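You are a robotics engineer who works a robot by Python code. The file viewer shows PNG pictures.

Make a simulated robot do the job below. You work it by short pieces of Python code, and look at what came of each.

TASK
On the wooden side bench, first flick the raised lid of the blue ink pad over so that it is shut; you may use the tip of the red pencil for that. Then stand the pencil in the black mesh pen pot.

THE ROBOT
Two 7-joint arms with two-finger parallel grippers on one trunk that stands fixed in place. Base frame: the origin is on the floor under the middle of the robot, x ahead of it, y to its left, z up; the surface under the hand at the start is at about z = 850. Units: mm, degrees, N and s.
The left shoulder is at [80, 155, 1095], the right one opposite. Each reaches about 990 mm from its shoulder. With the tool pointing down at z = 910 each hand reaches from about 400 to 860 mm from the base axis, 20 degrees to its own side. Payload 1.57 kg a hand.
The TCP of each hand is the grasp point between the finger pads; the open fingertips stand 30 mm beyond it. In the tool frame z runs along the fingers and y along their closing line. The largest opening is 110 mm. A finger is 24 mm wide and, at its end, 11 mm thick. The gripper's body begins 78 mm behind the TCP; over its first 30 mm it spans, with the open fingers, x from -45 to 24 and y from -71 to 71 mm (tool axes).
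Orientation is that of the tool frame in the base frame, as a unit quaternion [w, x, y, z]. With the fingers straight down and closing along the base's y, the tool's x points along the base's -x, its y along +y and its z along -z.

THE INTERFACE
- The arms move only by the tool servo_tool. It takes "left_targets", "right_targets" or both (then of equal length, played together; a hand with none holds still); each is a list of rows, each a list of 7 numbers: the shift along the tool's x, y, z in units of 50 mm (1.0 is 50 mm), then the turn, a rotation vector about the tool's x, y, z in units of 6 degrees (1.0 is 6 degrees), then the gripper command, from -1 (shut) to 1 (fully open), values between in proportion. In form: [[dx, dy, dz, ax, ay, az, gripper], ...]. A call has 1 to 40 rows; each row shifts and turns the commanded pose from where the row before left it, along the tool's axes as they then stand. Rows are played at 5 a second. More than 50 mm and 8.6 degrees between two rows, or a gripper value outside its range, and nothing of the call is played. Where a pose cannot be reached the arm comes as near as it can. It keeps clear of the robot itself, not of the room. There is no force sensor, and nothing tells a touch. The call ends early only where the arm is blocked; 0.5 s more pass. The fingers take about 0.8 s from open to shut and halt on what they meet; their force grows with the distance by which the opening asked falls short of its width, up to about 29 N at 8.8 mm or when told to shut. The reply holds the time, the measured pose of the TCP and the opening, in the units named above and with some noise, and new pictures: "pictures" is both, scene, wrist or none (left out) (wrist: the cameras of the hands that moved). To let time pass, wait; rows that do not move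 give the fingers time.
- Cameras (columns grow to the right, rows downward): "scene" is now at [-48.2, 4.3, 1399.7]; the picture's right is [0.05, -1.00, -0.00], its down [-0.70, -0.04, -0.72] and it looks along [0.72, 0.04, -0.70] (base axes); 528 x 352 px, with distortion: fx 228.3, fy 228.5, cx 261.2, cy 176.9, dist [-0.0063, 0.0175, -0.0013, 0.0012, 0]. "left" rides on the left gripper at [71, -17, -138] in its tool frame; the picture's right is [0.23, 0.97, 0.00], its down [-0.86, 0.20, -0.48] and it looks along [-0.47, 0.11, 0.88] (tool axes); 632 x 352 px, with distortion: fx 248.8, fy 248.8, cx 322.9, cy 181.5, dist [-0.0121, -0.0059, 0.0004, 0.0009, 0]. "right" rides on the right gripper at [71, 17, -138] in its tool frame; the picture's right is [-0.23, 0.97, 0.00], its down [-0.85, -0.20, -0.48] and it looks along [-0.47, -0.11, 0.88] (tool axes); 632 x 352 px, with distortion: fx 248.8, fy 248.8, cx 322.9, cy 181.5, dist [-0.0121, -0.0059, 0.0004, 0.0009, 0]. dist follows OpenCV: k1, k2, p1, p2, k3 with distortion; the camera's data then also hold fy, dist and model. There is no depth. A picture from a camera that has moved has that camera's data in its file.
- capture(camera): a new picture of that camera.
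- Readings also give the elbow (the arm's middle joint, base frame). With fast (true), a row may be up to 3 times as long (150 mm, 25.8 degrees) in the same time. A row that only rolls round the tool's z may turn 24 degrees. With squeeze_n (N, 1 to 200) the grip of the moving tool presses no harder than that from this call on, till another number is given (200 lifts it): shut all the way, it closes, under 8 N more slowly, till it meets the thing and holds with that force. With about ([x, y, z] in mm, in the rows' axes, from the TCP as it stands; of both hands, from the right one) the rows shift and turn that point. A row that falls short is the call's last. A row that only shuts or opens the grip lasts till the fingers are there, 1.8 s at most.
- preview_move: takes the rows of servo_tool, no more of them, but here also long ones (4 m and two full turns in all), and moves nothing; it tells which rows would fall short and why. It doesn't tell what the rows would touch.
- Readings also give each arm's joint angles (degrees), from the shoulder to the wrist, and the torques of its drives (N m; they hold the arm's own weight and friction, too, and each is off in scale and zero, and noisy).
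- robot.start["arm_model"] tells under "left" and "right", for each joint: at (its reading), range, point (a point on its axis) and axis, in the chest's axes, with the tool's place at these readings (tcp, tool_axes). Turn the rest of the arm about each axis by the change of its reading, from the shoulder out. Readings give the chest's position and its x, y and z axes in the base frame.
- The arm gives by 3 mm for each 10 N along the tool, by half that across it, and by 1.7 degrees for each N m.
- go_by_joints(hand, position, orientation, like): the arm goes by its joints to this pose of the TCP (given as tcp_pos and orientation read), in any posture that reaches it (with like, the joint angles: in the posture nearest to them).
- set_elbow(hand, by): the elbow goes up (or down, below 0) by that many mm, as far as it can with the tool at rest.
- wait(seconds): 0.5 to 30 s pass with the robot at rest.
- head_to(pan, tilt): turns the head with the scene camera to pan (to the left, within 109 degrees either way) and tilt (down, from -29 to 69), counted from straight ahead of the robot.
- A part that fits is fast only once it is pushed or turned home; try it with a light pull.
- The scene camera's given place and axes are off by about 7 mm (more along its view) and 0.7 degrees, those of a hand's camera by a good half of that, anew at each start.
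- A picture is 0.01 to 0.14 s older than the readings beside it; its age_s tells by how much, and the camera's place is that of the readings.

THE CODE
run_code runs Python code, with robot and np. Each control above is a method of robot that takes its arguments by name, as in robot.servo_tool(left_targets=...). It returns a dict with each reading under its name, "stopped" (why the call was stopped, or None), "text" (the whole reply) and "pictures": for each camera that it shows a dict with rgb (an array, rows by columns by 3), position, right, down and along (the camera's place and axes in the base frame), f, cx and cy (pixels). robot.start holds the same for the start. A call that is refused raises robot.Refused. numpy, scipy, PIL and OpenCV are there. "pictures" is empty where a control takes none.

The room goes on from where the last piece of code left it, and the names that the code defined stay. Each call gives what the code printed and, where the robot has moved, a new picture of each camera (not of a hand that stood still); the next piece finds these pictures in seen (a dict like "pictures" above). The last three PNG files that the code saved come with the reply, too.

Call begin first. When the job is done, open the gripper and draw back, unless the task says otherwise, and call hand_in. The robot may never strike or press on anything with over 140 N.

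Request:
begin()

```text
The code runs in /workdir/runs/start0.
t: 0.0
left_tcp_pos: [598.8, 169.2, 1242.2]
left_orientation: [-0.001, 0.0, 1.0, 0.0]
left_opening: 110.1
left_joint angles: [-5.6, 19.8, -0.5, 71.1, -8.9, 89.8, 5.3]
left_joint torques: [-0.61, -15.34, -1.18, -9.89, -0.11, 0.27, 0.23]
left_elbow: [246.6, 197.5, 1449.0]
right_tcp_pos: [487.5, -244.5, 1235.8]
right_orientation: [-0.001, 0.0, 1.0, 0.0]
right_opening: 110.1
right_joint angles: [1.8, 2.6, -2.1, 93.1, -9.1, 83.7, -3.0]
right_joint torques: [-1.85, -13.26, 1.05, -7.9, 0.14, -0.02, 0.23]
right_elbow: [137.3, -221.4, 1479.1]
chest position: [82.7, -0.9, 1093.7]
chest axes: [[1.0, 0.0, -0.0029], [0.0, 1.0, 0.0002], [0.0029, -0.0002, 1.0]]
head pan, tilt: [3.0, 44.1]
at 0 s; pictures: scene, right, left
```

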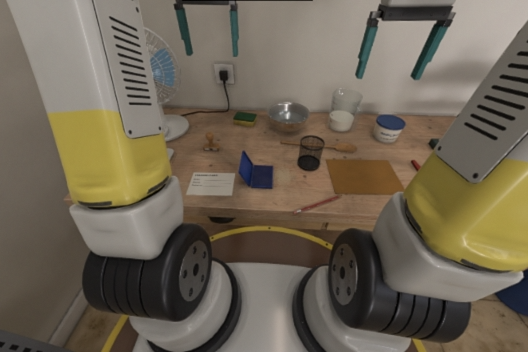

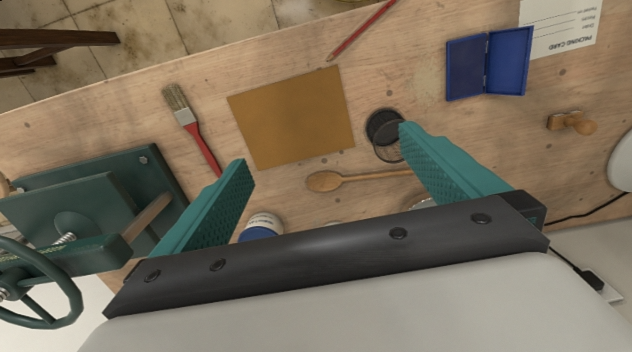

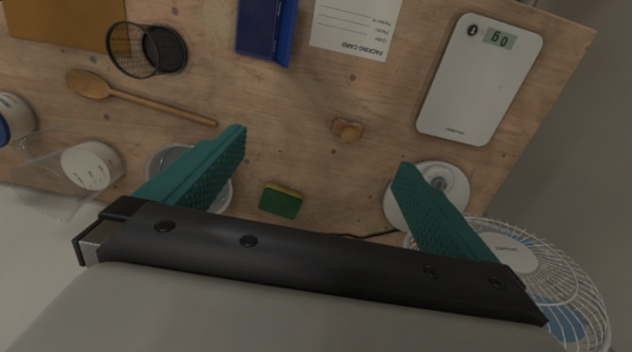

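```python
import numpy as np, cv2, json
from PIL import Image
print(robot.start.keys())
for k,p in robot.start['pictures'].items():
    print(k,{a:(b if a!='rgb' else b.shape) for a,b in p.items()})
print(robot.start['arm_model'])
def up(p,name,box=None,s=3):
    im=p['rgb'] if isinstance(p,dict) else p
    if box: im=im[box[1]:box[3],box[0]:box[2]]
    Image.fromarray(im).resize((int(im.shape[1]*s),int(im.shape[0]*s)),Image.BICUBIC).save(name)
P0=robot.start['pictures']
up(P0['scene'],'a.png',(160,90,440,240),5)
up(P0['right'],'b.png',(300,0,632,180),4)
up(P0['left'],'c.png',(80,0,420,180),4)
```

```text
dict_keys(['stopped', 'text', 't', 'left_tcp_pos', 'left_orientation', 'left_opening', 'left_joint angles', 'left_joint torques', 'left_elbow', 'right_tcp_pos', 'right_orientation', 'right_opening', 'right_joint angles', 'right_joint torques', 'right_elbow', 'chest position', 'chest axes', 'head pan, tilt', 'pictures', 'arm_model'])
scene {'position': array([ -48.2,    4.3, 1399.7]), 'right': array([ 5.180e-02, -9.987e-01, -3.000e-04]), 'down': array([-0.697 , -0.036 , -0.7162]), 'along': array([ 0.7152,  0.0373, -0.6979]), 'f': 228.3, 'cx': 261.2, 'cy': 176.9, 'fy': 228.5, 'dist': array([-0.0063,  0.0175, -0.0013,  0.0012,  0.    ]), 'model': 'radial', 'age_s': 0.044, 'rgb': (352, 528, 3)}
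right {'position': array([ 415.8, -226.9, 1374.4]), 'right': array([ 2.278e-01,  9.737e-01, -3.000e-04]), 'down': array([ 0.8544, -0.1998,  0.4796]), 'along': array([ 0.4668, -0.1095, -0.8775]), 'f': 248.8, 'cx': 322.9, 'cy': 181.5, 'fy': 248.8, 'dist': array([-0.0121, -0.0059,  0.0004,  0.0009,  0.    ]), 'model': 'radial', 'age_s': 0.024, 'rgb': (352, 632, 3)}
left {'position': array([ 527.5,  154.2, 1379.6]), 'right': array([-2.279e-01,  9.736e-01,  6.000e-04]), 'down': array([0.8548, 0.1998, 0.4789]), 'along': array([ 0.4663,  0.1097, -0.8778]), 'f': 248.8, 'cx': 322.9, 'cy': 181.5, 'fy': 248.8, 'dist': array([-0.0121, -0.0059,  0.0004,  0.0009,  0.    ]), 'model': 'radial', 'age_s': 0.038, 'rgb': (352, 632, 3)}
{'left': {'at': [-5.64, 19.77, -0.52, 71.09, -8.93, 89.84, 5.27], 'range': [[-129.0, 129.0], [-84.0, 118.0], [-147.0, 147.0], [2.0, 147.0], [-164.0, 164.0], [-115.0, 115.0], [-172.0, 172.0]], 'point': [[-2.7, 131.2, -147.8], [-3.1, 155.2, 0.3], [36.1, 169.0, 110.4], [164.0, 195.9, 354.9], [275.3, 191.8, 393.2], [510.8, 170.3, 393.8], [511.1, 170.2, 323.8]], 'axis': [[-0.0028, 0.1595, 0.9872], [0.0987, 0.9824, -0.1584], [-0.3339, -0.1173, -0.9353], [0.0901, 0.9837, -0.1555], [-0.9959, 0.0909, -0.0024], [0.0909, 0.9959, -0.0003], [-0.0051, 0.0007, 1.0]], 'slides': [False, False, False, False, False, False, False], 'tcp': [512.0, 170.1, 150.8], 'tool_axes': [[-1.0, -0.001, -0.0051], [-0.001, 1.0, -0.0008], [0.0051, -0.0007, -1.0]]}, 'right': {'at': [1.84, 2.58, -2.08, 93.07, -9.1, 83.7, -2.97], 'range': [[-129.0, 129.0], [-84.0, 118.0], [-147.0, 147.0], [2.0, 147.0], [-164.0, 164.0], [-115.0, 115.0], [-172.0, 172.0]], 'point': [[-2.7, -131.0, -147.7], [-3.1, -154.8, 0.4], [1.8, -173.7, 116.4], [51.8, -220.1, 385.1], [166.0, -232.1, 411.3], [400.9, -244.3, 386.4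], [401.2, -244.3, 316.4]], 'axis': [[0.0028, 0.1592, -0.9872], [0.0316, 0.9867, 0.1592], [0.0421, -0.1604, 0.9861], [0.0678, 0.9852, 0.1574], [0.9931, -0.0515, -0.1051], [0.0518, 0.9987, 0.0], [0.0047, -0.0002, -1.0]], 'slides': [False, False, False, False, False, False, False], 'tcp': [402.0, -244.3, 143.4], 'tool_axes': [[-1.0, 0.0, -0.0047], [0.0, 1.0, -0.0002], [0.0047, -0.0002, -1.0]]}}
at 0 s; pictures: a.png, b.png, c.png
```

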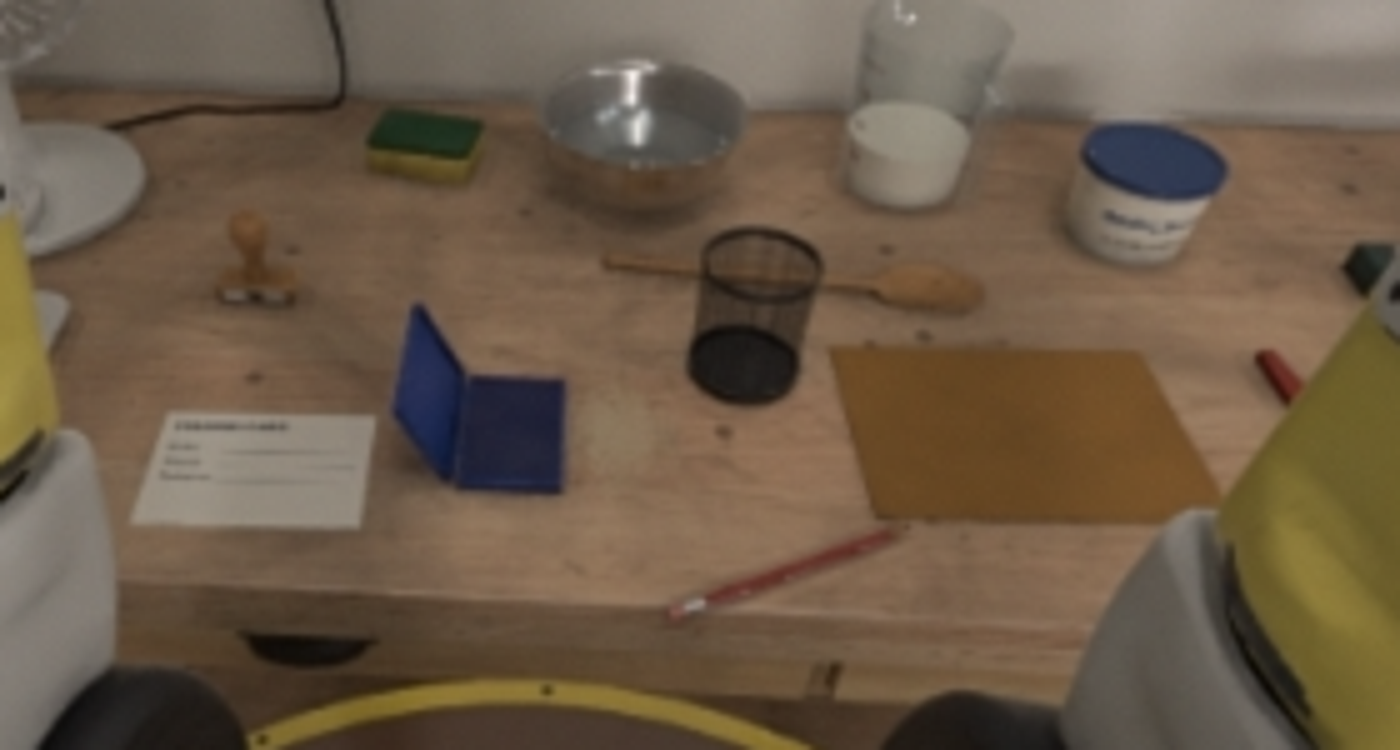

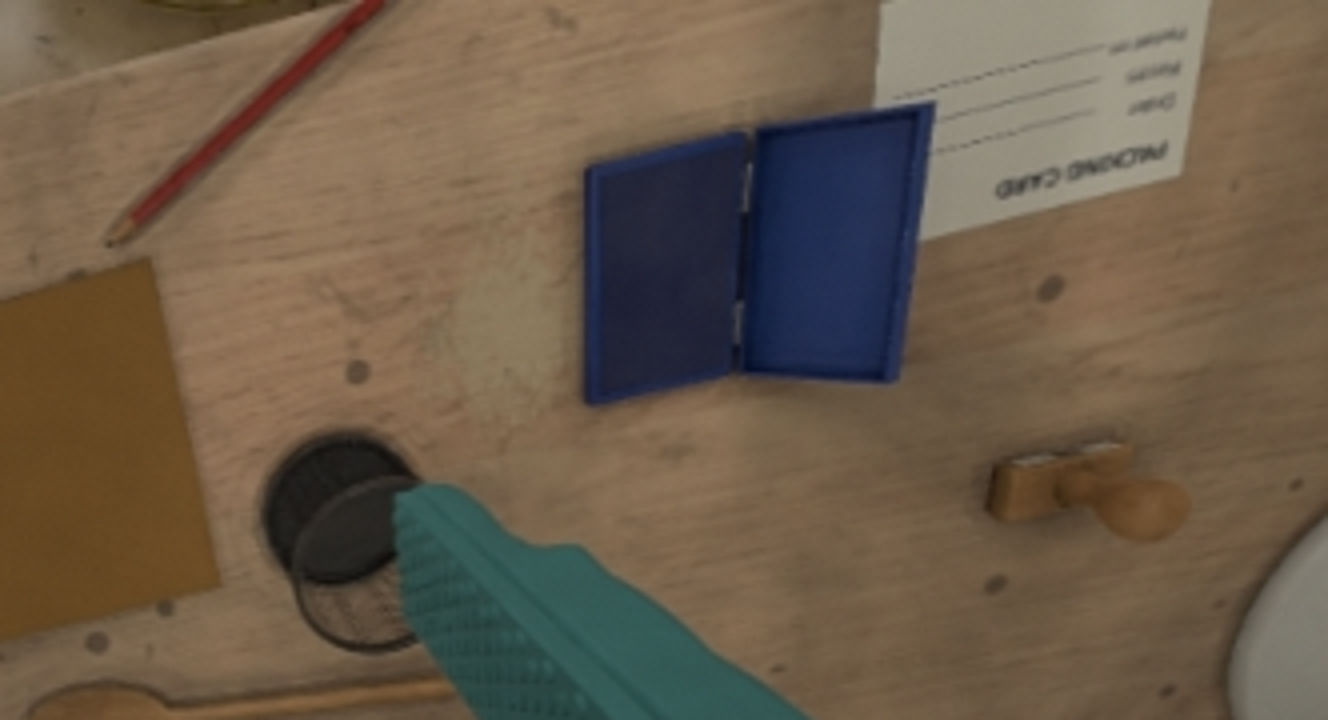

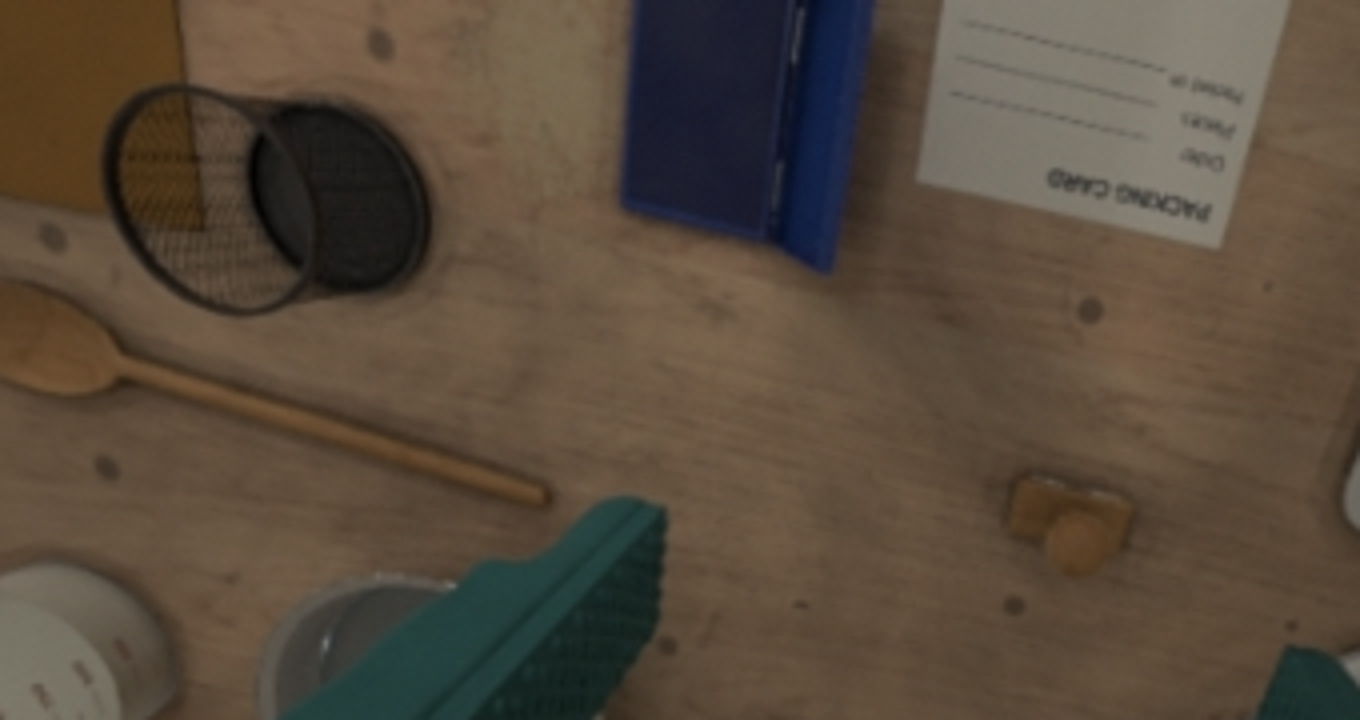

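```python
from scipy.spatial.transform import Rotation as Rot
def ray(p,u,v):
    K=np.array([[p['f'],0,p['cx']],[0,p.get('fy',p['f']),p['cy']],[0,0,1]])
    x,y=cv2.undistortPoints(np.array([[[u,v]]],float),K,np.array(p['dist'],float))[0,0]
    d=x*np.array(p['right'])+y*np.array(p['down'])+np.array(p['along'])
    return np.array(p['position'],float),d/np.linalg.norm(d)
def onz(p,u,v,z):
    o,d=ray(p,u,v); return o+d*(z-o[2])/d[2]
def tri(*obs):
    A=np.zeros((3,3));b=np.zeros(3);rs=[ray(*o) for o in obs]
    for o,d in rs:
        M=np.eye(3)-np.outer(d,d);A+=M;b+=M@o
    X=np.linalg.solve(A,b)
    return X.round(1),[round(float(np.linalg.norm(np.cross(X-o,d))),1) for o,d in rs]
def proj(p,X):
    X=np.atleast_2d(X).astype(float)-np.array(p['position'])
    c=np.stack([X@np.array(p['right']),X@np.array(p['down']),X@np.array(p['along'])],1)
    K=np.array([[p['f'],0,p['cx']],[0,p.get('fy',p['f']),p['cy']],[0,0,1]])
    return cv2.projectPoints(c,np.zeros(3),np.zeros(3),K,np.array(p['dist'],float))[0][:,0]
def Z(p,box,s):
    return lambda X,Y:(p,box[0]+(X+.5)/s-.5,box[1]+(Y+.5)/s-.5)
S=Z(P0['scene'],(160,90),5);Rr=Z(P0['right'],(300,0),4);L=Z(P0['left'],(80,0),4)
print('card far right',tri(S(376,417),Rr(880,250),L(918,181)))
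print('card far left',tri(S(168,412),Rr(1182,175),L(1221,247)))
print('knot',tri(S(254,377),Rr(1049,288),L(1090,310)))
print('knot2',tri(S(724,432),Rr(357,372),L(380,44)))
print('mat far left',tri(S(832,348),Rr(219,584),L(204,231)))
print('pad far right top',tri(S(566,379),Rr(588,404),L(622,207)))
print('lid far top',tri(S(418,303),Rr(897,381),L(830,272)))
print('lid near top',tri(S(393,412),Rr(935,102)))
print('pad near right',tri(S(563,490),Rr(587,168)))
print('hinge far',tri(S(467,376),Rr(738,373),L(775,243)))
print('hinge near',tri(S(455,485),Rr(750,132)))
print('pencil tip',tri(S(910,528),Rr(106,246)))
print('pencil end',onz(*S(670,614),854), onz(*S(910,528),854))
print('pot top',tri(S(761,263),L(213,199),Rr(375,565)))
print('pot bottom',tri(S(745,364),L(340,197),Rr(343,508)))
print('edge',onz(*S(130,582),850),onz(*S(660,607),850),onz(*S(1080,625),850),onz(*Rr(0,103),850),onz(*Rr(340,2),850))
```

```text
card far right (array([527.4, 129.1, 854.3]), [2.8, 4.0, 3.4])
card far left (array([523.7, 274.6, 852.3]), [1.4, 2.4, 1.9])
knot (array([564.7, 221.9, 850.7]), [1.5, 3.2, 2.2])
knot2 (array([ 528.8, -116.4,  848.5]), [0.6, 2.1, 2.2])
mat far left (array([ 625.4, -204.2,  847.6]), [0.4, 2.5, 2.5])
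pad far right top (array([570.3,  -4.8, 854.8]), [1.0, 2.9, 2.3])
lid far top (array([570.6, 100.9, 919.6]), [2.7, 2.2, 2.4])
lid near top (array([459.6, 101.4, 921.5]), [0.1, 0.1])
pad near right (array([459.3,  -5.5, 857.2]), [0.7, 0.7])
hinge far (array([570. ,  67.5, 855.8]), [1.3, 2.0, 1.7])
hinge near (array([460.2,  65.6, 857.9]), [0.2, 0.2])
pencil tip (array([ 441.9, -226.1,  852.7]), [0.9, 0.9])
pencil end [365.94669856 -69.88708667 854.        ] [ 441.17338413 -224.75127316  854.        ]
pot top (array([ 595.6, -135.5,  942.6]), [2.0, 1.7, 2.9])
pot bottom (array([ 594.8, -134. ,  855.4]), [1.6, 2.5, 2.7])
edge [375.93309425 257.88862286 850.        ] [373.87306188 -64.71341666 850.        ] [ 373.23252681 -311.19010885  850.        ] [ 373.78434945 -260.35456384  850.        ] [ 370.90146316 -107.17088255  850.        ]
at 0 s; pictures: none, as the robot has not moved
```

```python
ST={'last':robot.start}
GR={'left':1.0,'right':1.0}
def q2R(q): return Rot.from_quat([q[1],q[2],q[3],q[0]]).as_matrix()
def R2q(R):
    q=Rot.from_matrix(R).as_quat(); return [q[3],q[0],q[1],q[2]]
def pose(h,r=None):
    r=r or ST['last']; return np.array(r[h+'_tcp_pos'],float),q2R(r[h+'_orientation'])
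def unit(v): v=np.array(v,float); return v/np.linalg.norm(v)
def frame(z,x):
    z=unit(z);x=np.array(x,float);x=unit(x-z*(x@z));return np.stack([x,np.cross(z,x),z],1)
def rows_to(p0,R0,p1,R1,g,step=30,astep=6,n=None):
    p1=np.array(p1,float)
    rv=Rot.from_matrix(R0.T@R1).as_rotvec()
    if n is None: n=max(1,int(np.ceil(np.linalg.norm(p1-p0)/step)),int(np.ceil(np.degrees(np.linalg.norm(rv))/astep)))
    rows=[];R=R0.copy();dR=Rot.from_rotvec(rv/n).as_matrix()
    for i in range(n):
        rows.append([float(a) for a in list(R.T@((p1-p0)/n)/50)+list(np.degrees(rv/n)/6)+[g]]);R=R@dR
    return rows
def path_rows(h,wps,g=None,step=30,astep=6,start=None):
    p,R=start or pose(h);rows=[]
    g=GR[h] if g is None else g
    for p1,R1 in wps:
        R1=R if R1 is None else R1
        rows+=rows_to(p,R,p1,R1,g,step,astep);p,R=np.array(p1,float),R1
    return rows
def rep(h,r=None):
    r=r or ST['last'];p,R=pose(h,r)
    print(h,'p',p,'x',R[:,0].round(3),'z',R[:,2].round(3),'open',r[h+'_opening'],'q',r[h+'_joint angles'],'elb',r[h+'_elbow'],'stopped',r['stopped'])
def move(h,wps,g=None,step=30,astep=6,pictures='both',**kw):
    if g is not None: GR[h]=g
    rows=path_rows(h,wps,g,step,astep)
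    for i in range(0,len(rows),40):
        r=robot.servo_tool(**{h+'_targets':rows[i:i+40]},pictures=pictures,**kw);ST['last']=r
        if r['stopped']: print('STOP',r['stopped']);break
    rep(h);return r
def prev(h,wps,start=None):
    rows=path_rows(h,wps,step=150,astep=20,start=start)
    r=robot.preview_move(**{h+'_targets':rows});print(len(rows),r['text']);return r
d=unit([76,-156,0])
Rg=frame([0,0,-1],-d)
G=np.array([366,-70,0])+d*50
print(G)
prev('right',[([G[0]+20,G[1]-20,1050],Rg),([G[0],G[1],960],Rg),([G[0],G[1],881],Rg)])
```

```text
[ 387.89847116 -114.94949344    0.        ]
6 every row is in reach
at 0 s; pictures: scene
```

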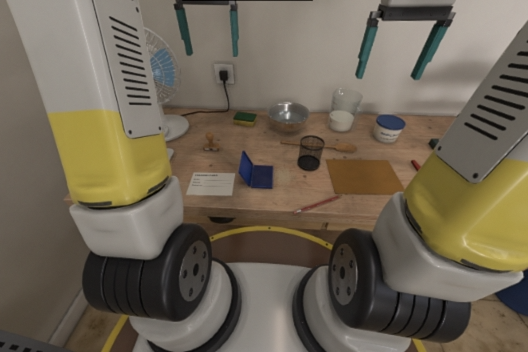

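```python
R0=frame([0,0,-1],[-1,0,0])
V=[]
r=move('right',[([420,-130,1060],R0)]);V.append(r['pictures']['right'])
up(V[-1],'a.png',None,2)
```

```text
right p [ 421.6 -130.8 1060.6] x [-1.     0.     0.002] z [-0.002  0.    -1.   ] open 110.1 q [-5.2, 1.3, 4.6, 127.6, -11.4, 53.2, 16.8] elb [125.5, -209.3, 1481.9] stopped None
at 3 s; pictures: scene, right, a.png
```

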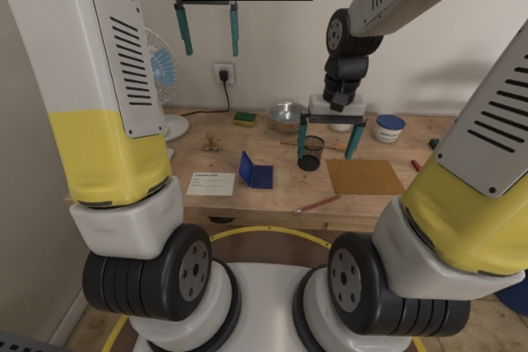

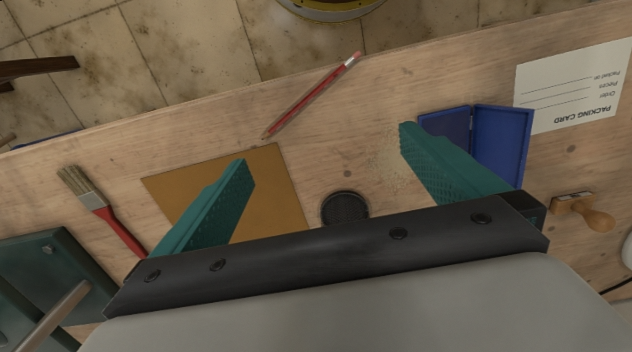

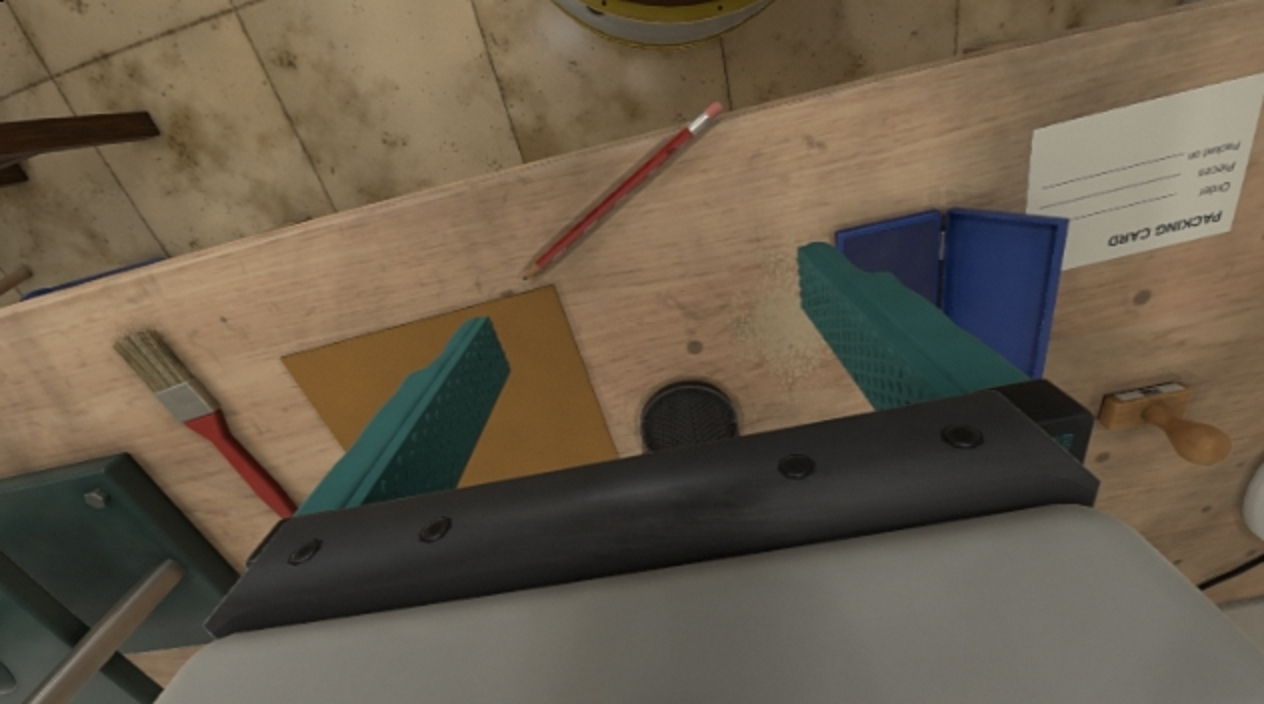

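```python
def Rz(a): return Rot.from_euler('z',a,degrees=True).as_matrix()
def keep(r,h='right'):
    p=dict(r['pictures'][h]);p['tcp'],p['R']=pose(h,r);return p
def snap(h='right'):
    r=robot.capture(camera=h);
    p=dict(r['pictures'][h]);p['tcp'],p['R']=pose(h,r if h+'_tcp_pos' in r else None);return p
V=[keep(robot.start),keep(r)]
r=move('right',[([520,-110,1050],Rz(30)@R0)]);robot.wait(seconds=0.5);V.append(snap())
r=move('right',[([450,-100,1020],Rz(-30)@R0)]);robot.wait(seconds=0.5);V.append(snap())
r=move('right',[([420,-130,1000],Rz(-90)@R0)]);robot.wait(seconds=0.5);V.append(snap())
r=move('right',[([G[0],G[1],950],Rg)]);robot.wait(seconds=0.5);V.append(snap())
Image.fromarray(np.vstack([np.hstack([V[2]['rgb'],V[3]['rgb']]),np.hstack([V[4]['rgb'],V[5]['rgb']])])).save('a.png')
```

```text
right p [ 518.7 -108.5 1050.6] x [-0.867 -0.499 -0.004] z [ 0.004  0.001 -1.   ] open 110.1 q [-3.9, 15.2, 7.4, 111.7, -13.4, 55.3, -11.1] elb [218.4, -201.2, 1461.8] stopped None
right p [ 450.6 -100.3 1017.6] x [-0.867  0.499  0.001] z [-0.003 -0.003 -1.   ] open 110.1 q [-13.4, 10.0, -0.9, 125.7, -12.4, 47.0, 51.1] elb [184.9, -193.2, 1471.9] stopped None
right p [ 418.9 -130.9 1002.1] x [0.006 1.    0.004] z [ 0.001  0.004 -1.   ] open 110.1 q [-16.8, 6.7, -9.4, 132.8, -11.7, 42.1, 106.5] elb [163.2, -197.1, 1477.5] stopped None
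right p [ 390.7 -114.7  950.1] x [-0.449  0.894  0.001] z [-0.003 -0.001 -1.   ] open 110.1 q [-15.8, 10.8, -6.0, 140.6, -15.6, 31.1, 86.8] elb [188.0, -188.6, 1471.0] stopped None
at 13 s; pictures: scene, right, a.png
```

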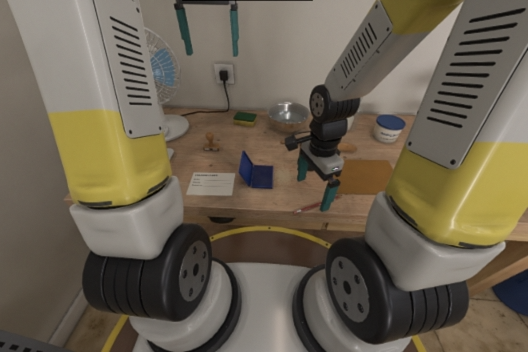

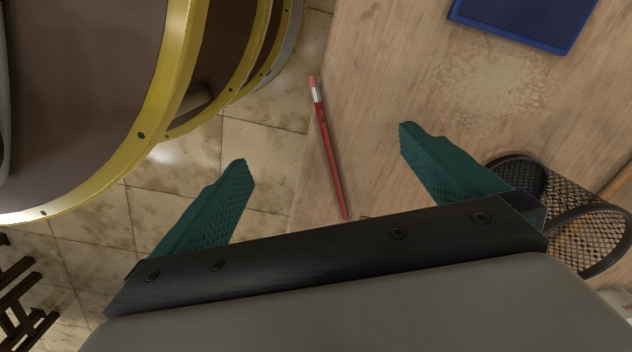

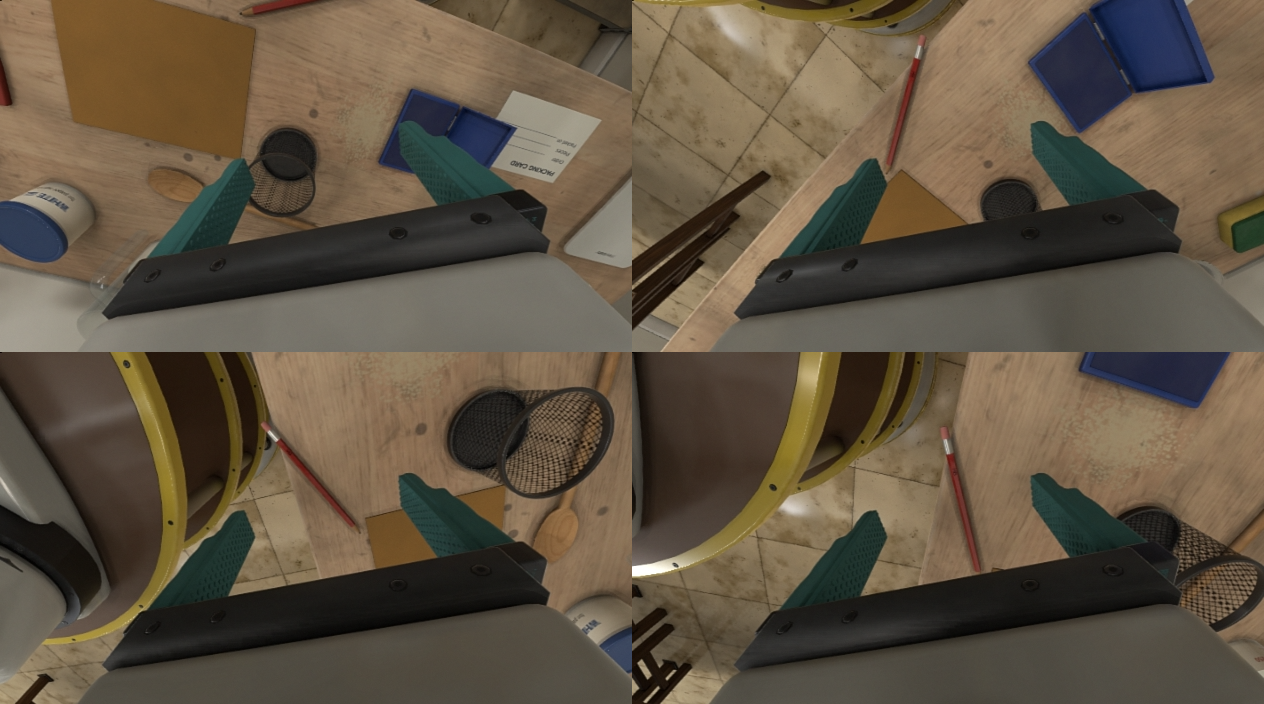

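```python
def ortho(p,z,x0=340,x1=700,y0=-330,y1=300,s=1.0):
    xs=np.arange(x1,x0,-1/s);ys=np.arange(y1,y0,-1/s)
    X,Y=np.meshgrid(xs,ys,indexing='ij');W=np.stack([X.ravel(),Y.ravel(),np.full(X.size,z)],1)
    uv=proj(p,W).reshape(*X.shape,2).astype(np.float32)
    dep=((W-p['position'])@p['along']).reshape(X.shape)
    uv[dep<20]=-10
    return cv2.remap(p['rgb'],uv[...,0],uv[...,1],cv2.INTER_CUBIC),uv,X,Y
O=[ortho(p,850) for p in V]
Image.fromarray(np.vstack([np.hstack([O[2*i][0],O[2*i+1][0]]) for i in range(3)])).save('a.png')
for p in V: print(p['tcp'],p['position'],(p['R'].T@(p['position']-p['tcp'])).round(1))
```

```text
[ 487.5 -244.5 1235.8] [ 415.8 -226.9 1374.4] [  72.    17.6 -138.5]
[ 421.6 -130.8 1060.6] [ 348.6 -113.5 1199.2] [  73.3   17.3 -138.5]
[ 518.7 -108.5 1050.6] [ 446.6 -128.7 1189.7] [  72.    18.3 -139.4]
[ 450.6 -100.3 1017.6] [ 395.1  -48.9 1157.7] [  73.9   16.3 -140.1]
[ 418.9 -130.9 1002.1] [ 434.7  -60.2 1141.9] [  71.4   15.6 -139.5]
[ 390.7 -114.7  950.1] [ 372.9  -43.2 1087.4] [  72.    15.8 -137.3]
at 13 s; pictures: a.png
```

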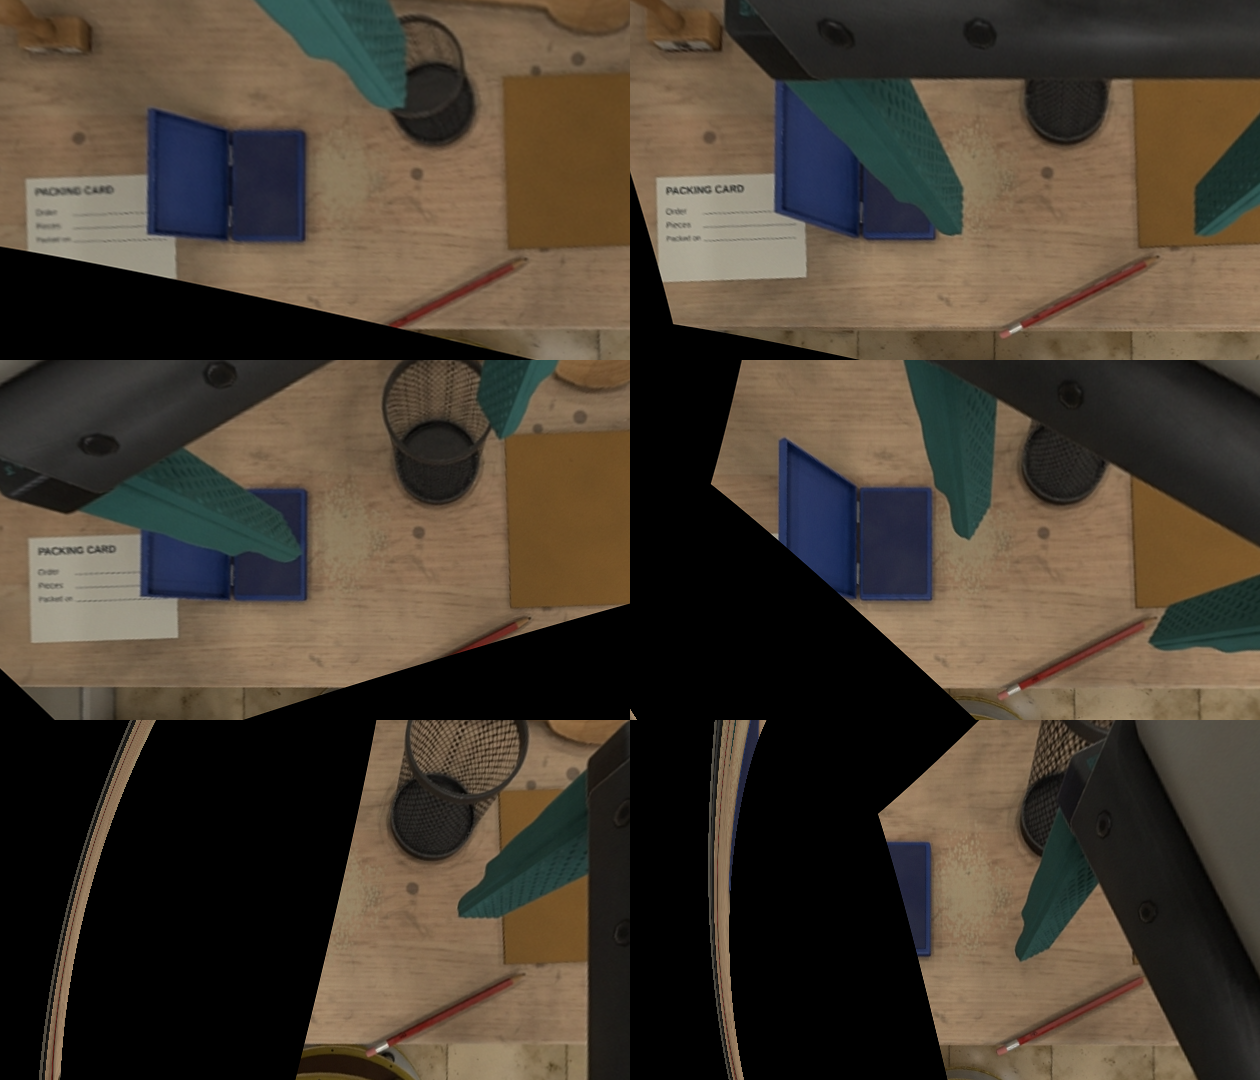

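```python
from scipy.optimize import least_squares
gm=np.full((352,632),255,np.uint8)
cv2.fillPoly(gm,[np.array([[60,352],[100,300],[125,255],[205,175],[240,150],[262,185],[240,232],[430,200],[392,150],[395,115],[420,115],[530,185],[555,200],[555,255],[632,310],[632,352]])],0)
def tmask(p,uv,X,Y):
    m=cv2.remap(gm,uv[...,0],uv[...,1],cv2.INTER_NEAREST)>0
    W=np.stack([X,Y,np.full(X.shape,850.)],-1)-p['position'];W/=np.linalg.norm(W,axis=-1,keepdims=True)
    m&=(W@p['along'])>0.55
    m&=X>380
    om=np.zeros((352,632),np.uint8)
    a=np.linspace(0,6.28,20)
    objs=[np.array([[x,y,z] for x in(455,575) for y,z in((-10,850),(-10,862),(72,850),(108,925),(95,925))]),
      np.array([[595+45*np.cos(t),-135+45*np.sin(t),z] for t in a for z in(850,948)]),
      np.array([[366+i,-70,854] for i in(-9,9)]+[[442+i,-228,854] for i in(-9,9)])]
    for o in objs:
        q=proj(p,o);q=q[np.abs(q).max(1)<2000]
        cv2.fillConvexPoly(om,cv2.convexHull(q.astype(np.int32)),255)
    m&=cv2.remap(om,uv[...,0],uv[...,1],cv2.INTER_NEAREST)==0
    m&=X<645
    return m
def hp(im):
    g=cv2.cvtColor(im,cv2.COLOR_RGB2GRAY).astype(np.float32);return cv2.GaussianBlur(g,(0,0),1.2)-cv2.GaussianBlur(g,(0,0),6)
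H=[hp(o[0]) for o in O];M=[tmask(p,*o[1:]) for p,o in zip(V,O)]
matches=[];w=14;sr=9
for i in range(6):
  for j in range(i+1,6):
    n=0
    pts=cv2.goodFeaturesToTrack(H[i],150,0.005,12,mask=cv2.erode(M[i].astype(np.uint8),np.ones((2*w+1,2*w+1))),blockSize=9)
    if pts is None: continue
    for c,rr in pts[:,0].astype(int):
        if rr<w+sr or c<w+sr or rr>=360-w-sr or c>=630-w-sr: continue
        if not M[j][rr-w-3:rr+w+4,c-w-3:c+w+4].all(): continue
        res=cv2.matchTemplate(H[j][rr-w-sr:rr+w+sr+1,c-w-sr:c+w+sr+1],H[i][rr-w:rr+w+1,c-w:c+w+1],cv2.TM_CCOEFF_NORMED)
        _,mx,_,(a,b)=cv2.minMaxLoc(res)
        if mx<0.75 or a in(0,2*sr) or b in(0,2*sr): continue
        da=(res[b,a-1]-res[b,a+1])/2/(res[b,a-1]-2*mx+res[b,a+1]);db=(res[b-1,a]-res[b+1,a])/2/(res[b-1,a]-2*mx+res[b+1,a])
        matches.append((i,j,proj(V[i],[700-rr,300-c,850])[0],proj(V[j],[700-(rr+b-sr+db),300-(c+a-sr+da),850])[0]));n+=1
    print(i,j,n,end=' | ')
def corr(p,x):
    C=np.stack([p['right'],p['down'],p['along']],1);q=dict(p)
    q['position']=p['position']+C@x[:3];C=C@Rot.from_rotvec(np.radians(x[3:6])).as_matrix()
    q['right'],q['down'],q['along']=C.T;return q
def res(x):
    Q=[corr(corr(p,x),x[7+6*k:13+6*k]) for k,p in enumerate(V)]
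    e=[(onz(Q[i],*a,x[6])-onz(Q[j],*b,x[6]))[:2]/0.5 for i,j,a,b in matches]
    return np.concatenate([np.ravel(e),x[:3]/3,x[3:6]/0.3,(x[7:].reshape(-1,6)/[.6,.6,.6,.12,.12,.12]).ravel()])
x0=np.zeros(7+36);x0[6]=850
s=least_squares(res,x0,loss='soft_l1');CAL=s.x[:6].copy()
print();print(s.x[:7].round(2),np.sqrt(np.diag(np.linalg.inv(s.jac.T@s.jac)))[:7].round(2),np.median(np.abs(s.fun)));print(s.x[7:].reshape(-1,6).round(2))
VC=[corr(corr(p,s.x),s.x[7+6*k:13+6*k]) for k,p in enumerate(V)]
Image.fromarray(np.vstack([np.hstack([ortho(VC[k],s.x[6]+3.7,350,460,-250,-40,3)[0] for k in kk]) for kk in ((1,3),(4,5))])).save('a.png')
```

```text
0 1 96 | 0 2 84 | 0 3 60 | 0 4 43 | 0 5 27 | 1 2 67 | 1 3 33 | 1 4 24 | 1 5 14 | 2 3 47 | 2 4 27 | 2 5 28 | 3 4 42 | 3 5 25 | 4 5 15 | 
[ 1.0200e+00  1.8600e+00  9.9000e-01 -4.8000e-01  6.0000e-02  1.0000e-01
  8.5208e+02] [0.73 1.72 2.95 0.09 0.15 0.22 3.55] 0.15219581042931907
[[ 0.37  0.08  0.03  0.1  -0.   -0.04]
 [ 0.27 -0.51 -0.14 -0.01  0.02 -0.01]
 [-0.13 -0.04  0.08 -0.07 -0.08 -0.01]
 [-0.12  0.53  0.74 -0.06  0.02  0.08]
 [ 0.29 -0.48  0.16  0.07  0.06 -0.03]
 [-1.11  0.53 -1.44 -0.07 -0.02  0.04]]
at 13 s; pictures: a.png
```

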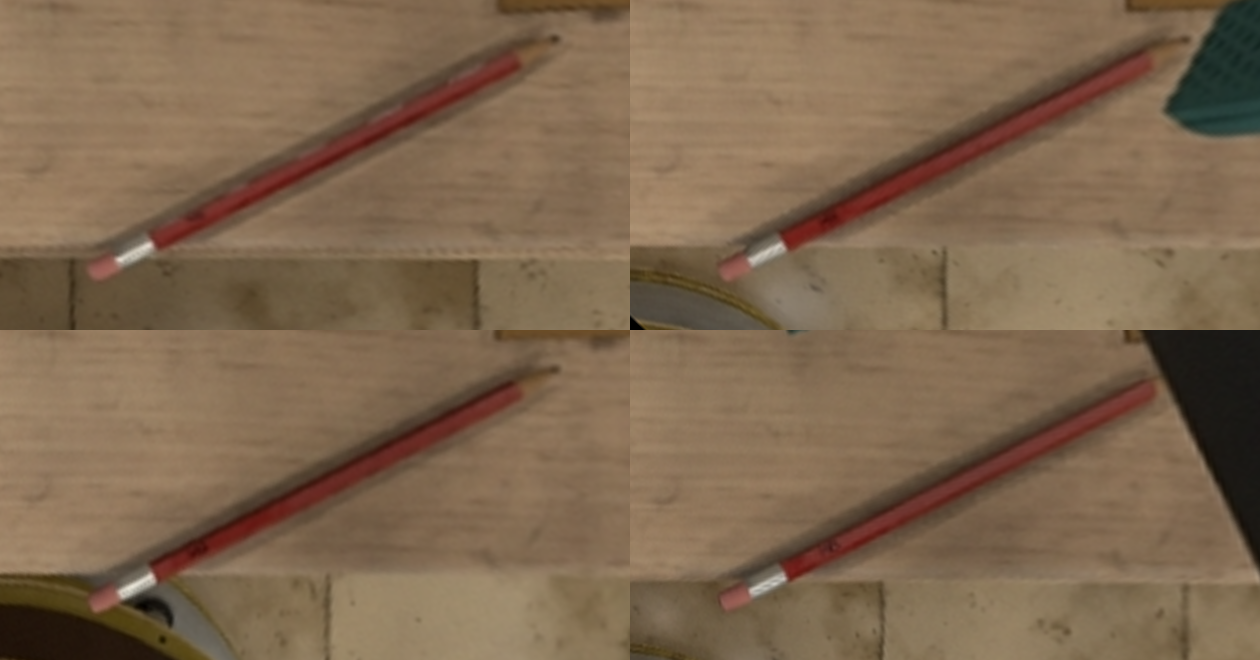

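```python
p=V[4]
a=Image.fromarray(p['rgb'][145:215,200:270]).resize((700,700),Image.BICUBIC)
b=Image.fromarray(p['rgb'][110:180,385:455]).resize((700,700),Image.BICUBIC)
Image.fromarray(np.hstack([np.array(a),np.array(b)])).save('a.png')
def toolcam(h='right',cal=None):
    # nominal camera in the tool frame
    R=np.mean([v['R'].T@np.stack([v['right'],v['down'],v['along']],1) for v in V],0)
    t=np.mean([v['R'].T@(v['position']-v['tcp']) for v in V],0)
    q=dict(V[0]);q['position']=t;q['right'],q['down'],q['along']=R.T
    return q
TC=toolcam();print(TC['position'])
TC['position']=np.array([71.,17,-138])
TCc=corr(TC,CAL);print(TCc['position'])
for X in([12,55,30],[-12,55,30],[6,55,30],[-6,55,30],[12,-55,30],[-12,-55,30],[6,-55,30],[-6,-55,30]):
    u=proj(TCc,X)[0];print(X,u.round(1),((u-([385,110] if X[1]>0 else [200,145])+.5)*10+([700,0] if X[1]>0 else 0)).round())
```

```text
[  72.4177402    16.80880638 -138.86467932]
[  68.71301744   17.51936038 -138.02674855]
[12, 55, 30] [394.8 121.4] [803. 119.]
[-12, 55, 30] [397.9 153.2] [834. 437.]
[6, 55, 30] [395.6 129.8] [811. 203.]
[-6, 55, 30] [397.1 145.6] [826. 361.]
[12, -55, 30] [243.6 155.5] [441. 110.]
[-12, -55, 30] [255.3 183.3] [558. 388.]
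[6, -55, 30] [246.6 162.8] [471. 183.]
[-6, -55, 30] [252.5 176.7] [530. 322.]
at 13 s; pictures: a.png
```

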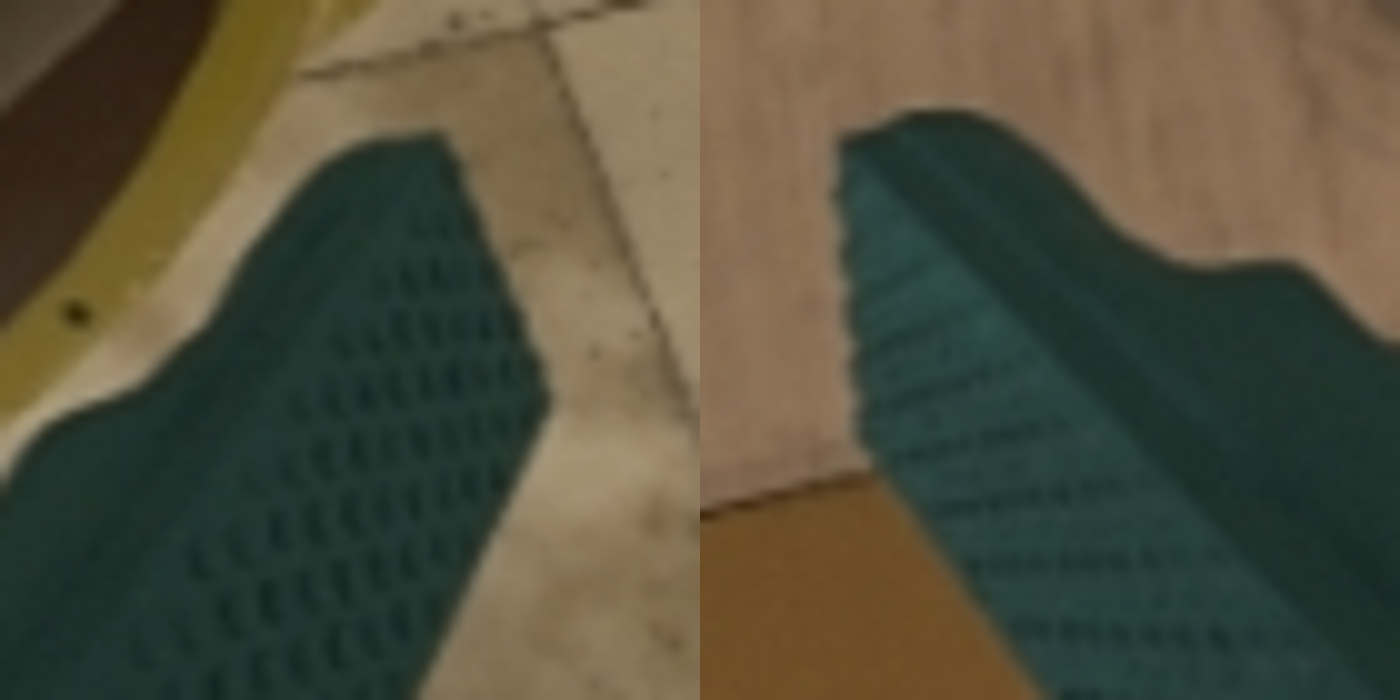

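```python
obs=np.array([[443,133],[552,402],[140,138],[162,440]])/10-.45+np.array([[200,145],[200,145],[385,110],[385,110]])
Xs=np.array([[12,-55,30],[-12,-55,30],[12,55,30],[-12,55,30]])
def rr(x):
    q=dict(TCc);q['position']=x;return (proj(q,Xs)-obs).ravel()
s2=least_squares(rr,TCc['position']);print(s2.x,s2.fun.round(2),corr(TC,CAL)['position'])
E=np.array([368.7,-70,0]);d=unit([78.3,-156.7,0]);Rg=frame([0,0,-1],-d);G=E+d*50;print(G)
r=move('right',[([G[0],G[1],915],Rg)],g=-0.35)
r=robot.wait(seconds=0.6);ST['last']=r;rep('right');print(r['right_joint torques'])
p=snap();up(p,'a.png',(200,20,460,240),4)
```

```text
[  68.55571683   16.34348962 -134.16239264] [-0.29 -0.74  0.7   0.58 -0.51 -0.95  0.18  1.2 ] [  68.71301744   17.51936038 -138.02674855]
[ 391.0492618  -114.72706672    0.        ]
right p [ 389.8 -113.9  914.2] x [-0.447  0.894 -0.002] z [ 0.004 -0.    -1.   ] open 35.9 q [-16.1, 16.3, -7.5, 142.3, -17.8, 23.4, 88.7] elb [223.3, -177.2, 1461.7] stopped None
right p [ 389.7 -114.   914.4] x [-0.447  0.894 -0.002] z [ 0.004 -0.    -1.   ] open 35.9 q [-16.1, 16.3, -7.6, 142.4, -17.8, 23.4, 88.7] elb [220.1, -178.9, 1462.0] stopped None
[-2.08, -13.76, 0.33, -4.36, 0.2, -0.01, 0.23]
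at 14 s; pictures: scene, right, a.png
```

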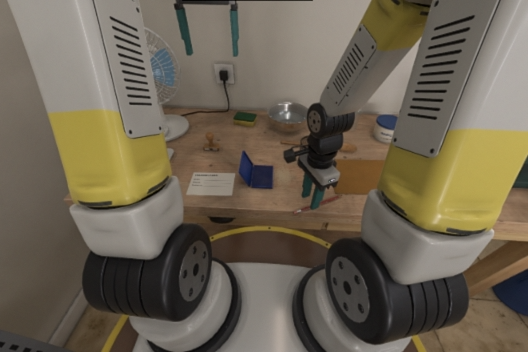

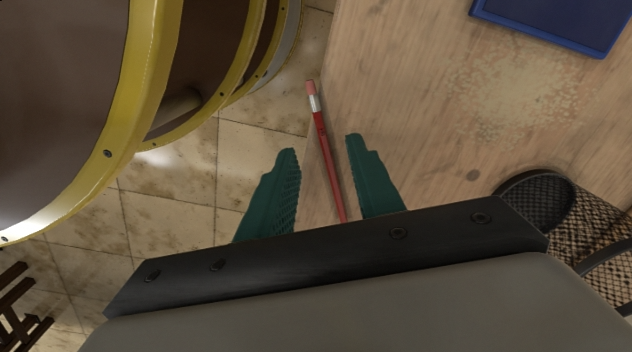

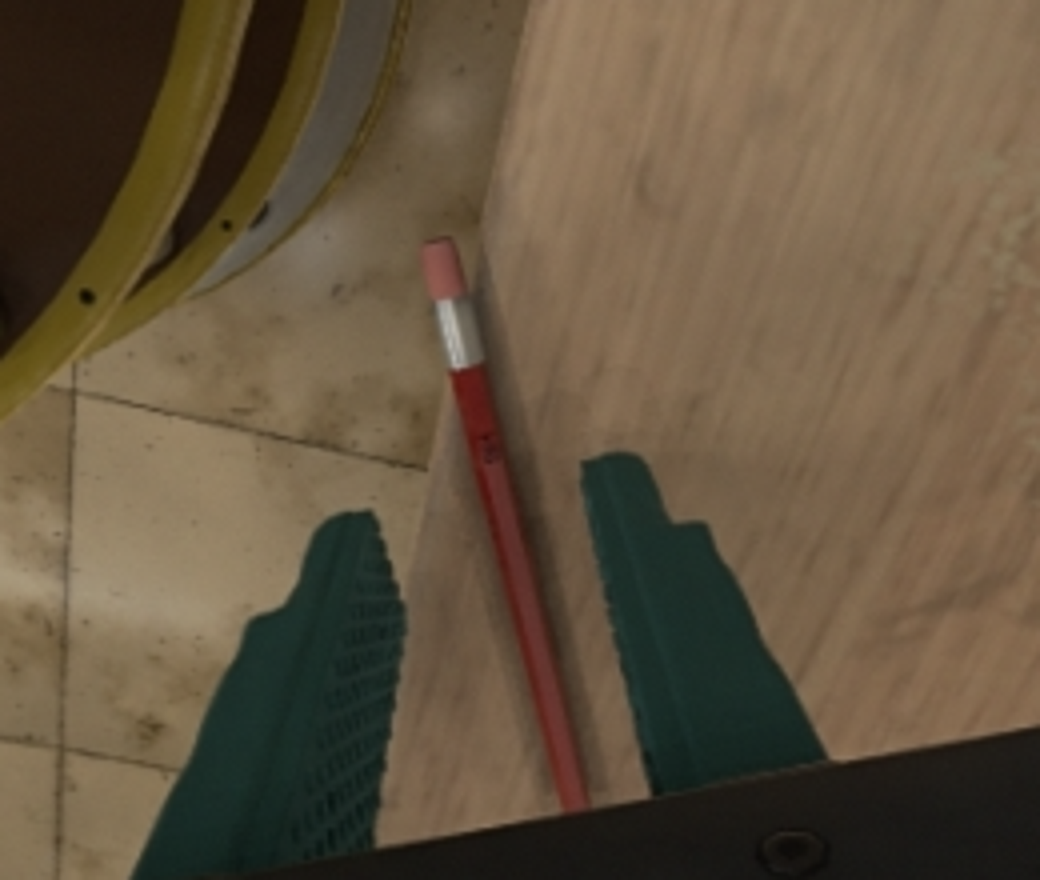

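```python
def rel(h,dp,g=None,n=1,hold=1,pictures='none',**kw):
    if g is not None: GR[h]=g
    p,R=pose(h);row=[float(a) for a in R.T@np.array(dp,float)/50/n]+[0,0,0,GR[h]]
    r=robot.servo_tool(**{h+'_targets':[row]*n+[[0,0,0,0,0,0,GR[h]]]*hold},pictures=pictures,**kw);ST['last']=r
    return r
r=rel('right',[0.5,-0.3,-26],n=4,hold=2)
print(r['right_tcp_pos'],r['right_joint torques'],r['stopped'])
for i in range(4):
    r=rel('right',[0,0,-1.5],hold=2,pictures='wrist')
    print(r['right_tcp_pos'],r['right_joint torques'],r['stopped'])
rep('right')
up(r['pictures']['right'],'a.png',(200,20,460,240),4)
```

```text
[390.1, -115.5, 889.0] [-1.8, -14.03, 0.24, -3.51, 0.19, -0.1, 0.18] None
[389.5, -115.2, 887.6] [-2.28, -14.82, 0.21, -3.64, 0.2, 0.01, 0.22] None
[390.7, -116.4, 884.7] [-2.51, -15.0, 0.14, -3.48, 0.17, -0.06, 0.22] None
[390.5, -115.0, 883.5] [-2.32, -15.13, 0.28, -3.44, 0.18, -0.04, 0.21] None
[389.2, -115.4, 883.2] [-2.39, -15.18, 0.24, -3.43, 0.16, -0.07, 0.24] None
right p [ 389.2 -115.4  883.2] x [-0.447  0.894 -0.002] z [ 0.004 -0.    -1.   ] open 35.9 q [-16.7, 21.9, -9.5, 143.1, -19.4, 17.0, 89.9] elb [256.7, -166.0, 1447.1] stopped None
at 19 s; pictures: scene, right, a.png
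```

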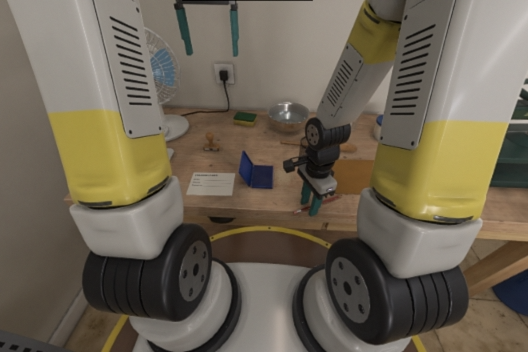

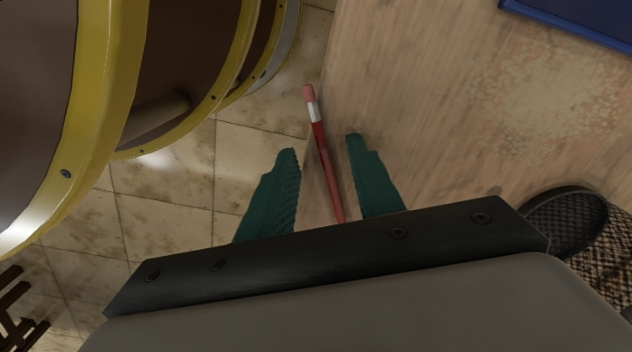

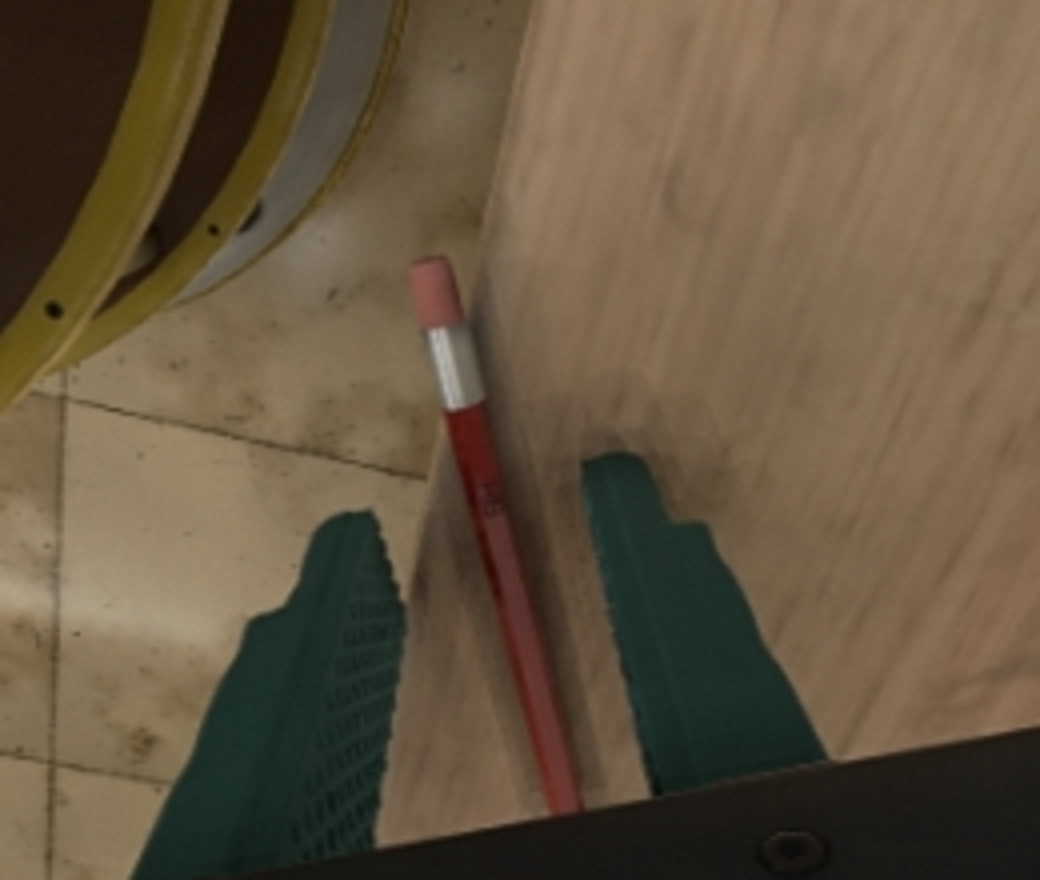

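```python
p_,R_=pose('right')
r=rel('right',R_[:,1]*1.0,g=-0.65,hold=4)
print(r['right_tcp_pos'],r['right_joint torques'],r['right_opening'])
base=np.array(r['right_joint torques'])
for i in range(6):
    r=rel('right',[0,0,-1.0],hold=2,pictures='wrist')
    t=np.array(r['right_joint torques'])
    print(r['right_tcp_pos'],r['right_joint torques'],r['stopped'])
    if t[1]-base[1]>1.0 or abs(t[3]-base[3])>0.7: print('touch');break
rep('right')
up(r['pictures']['right'],'a.png',(200,20,460,240),4)
```

```text
[391.3, -114.4, 883.0] [-2.21, -15.02, 0.12, -3.46, 0.2, -0.04, 0.22] 19.0
[391.2, -114.3, 882.5] [-2.24, -14.58, 0.08, -3.51, 0.17, -0.05, 0.21] None
[391.3, -114.9, 880.9] [-2.41, -14.25, -0.02, -3.35, 0.15, -0.1, 0.25] None
[390.4, -114.8, 880.0] [-2.24, -14.18, 0.1, -3.44, 0.18, 0.01, 0.25] None
[390.3, -115.3, 880.0] [-1.31, -14.28, -0.53, -3.34, 0.03, 0.06, 0.22] None
[391.4, -114.8, 880.3] [-0.91, -12.26, -0.99, -3.03, -0.1, 0.07, 0.2] None
touch
right p [ 391.4 -114.8  880.3] x [-0.445  0.896 -0.002] z [ 0.002 -0.001 -1.   ] open 18.8 q [-16.6, 22.5, -9.4, 142.9, -19.2, 16.8, 89.8] elb [257.3, -165.2, 1446.5] stopped None
at 24 s; pictures: scene, right, a.png
```

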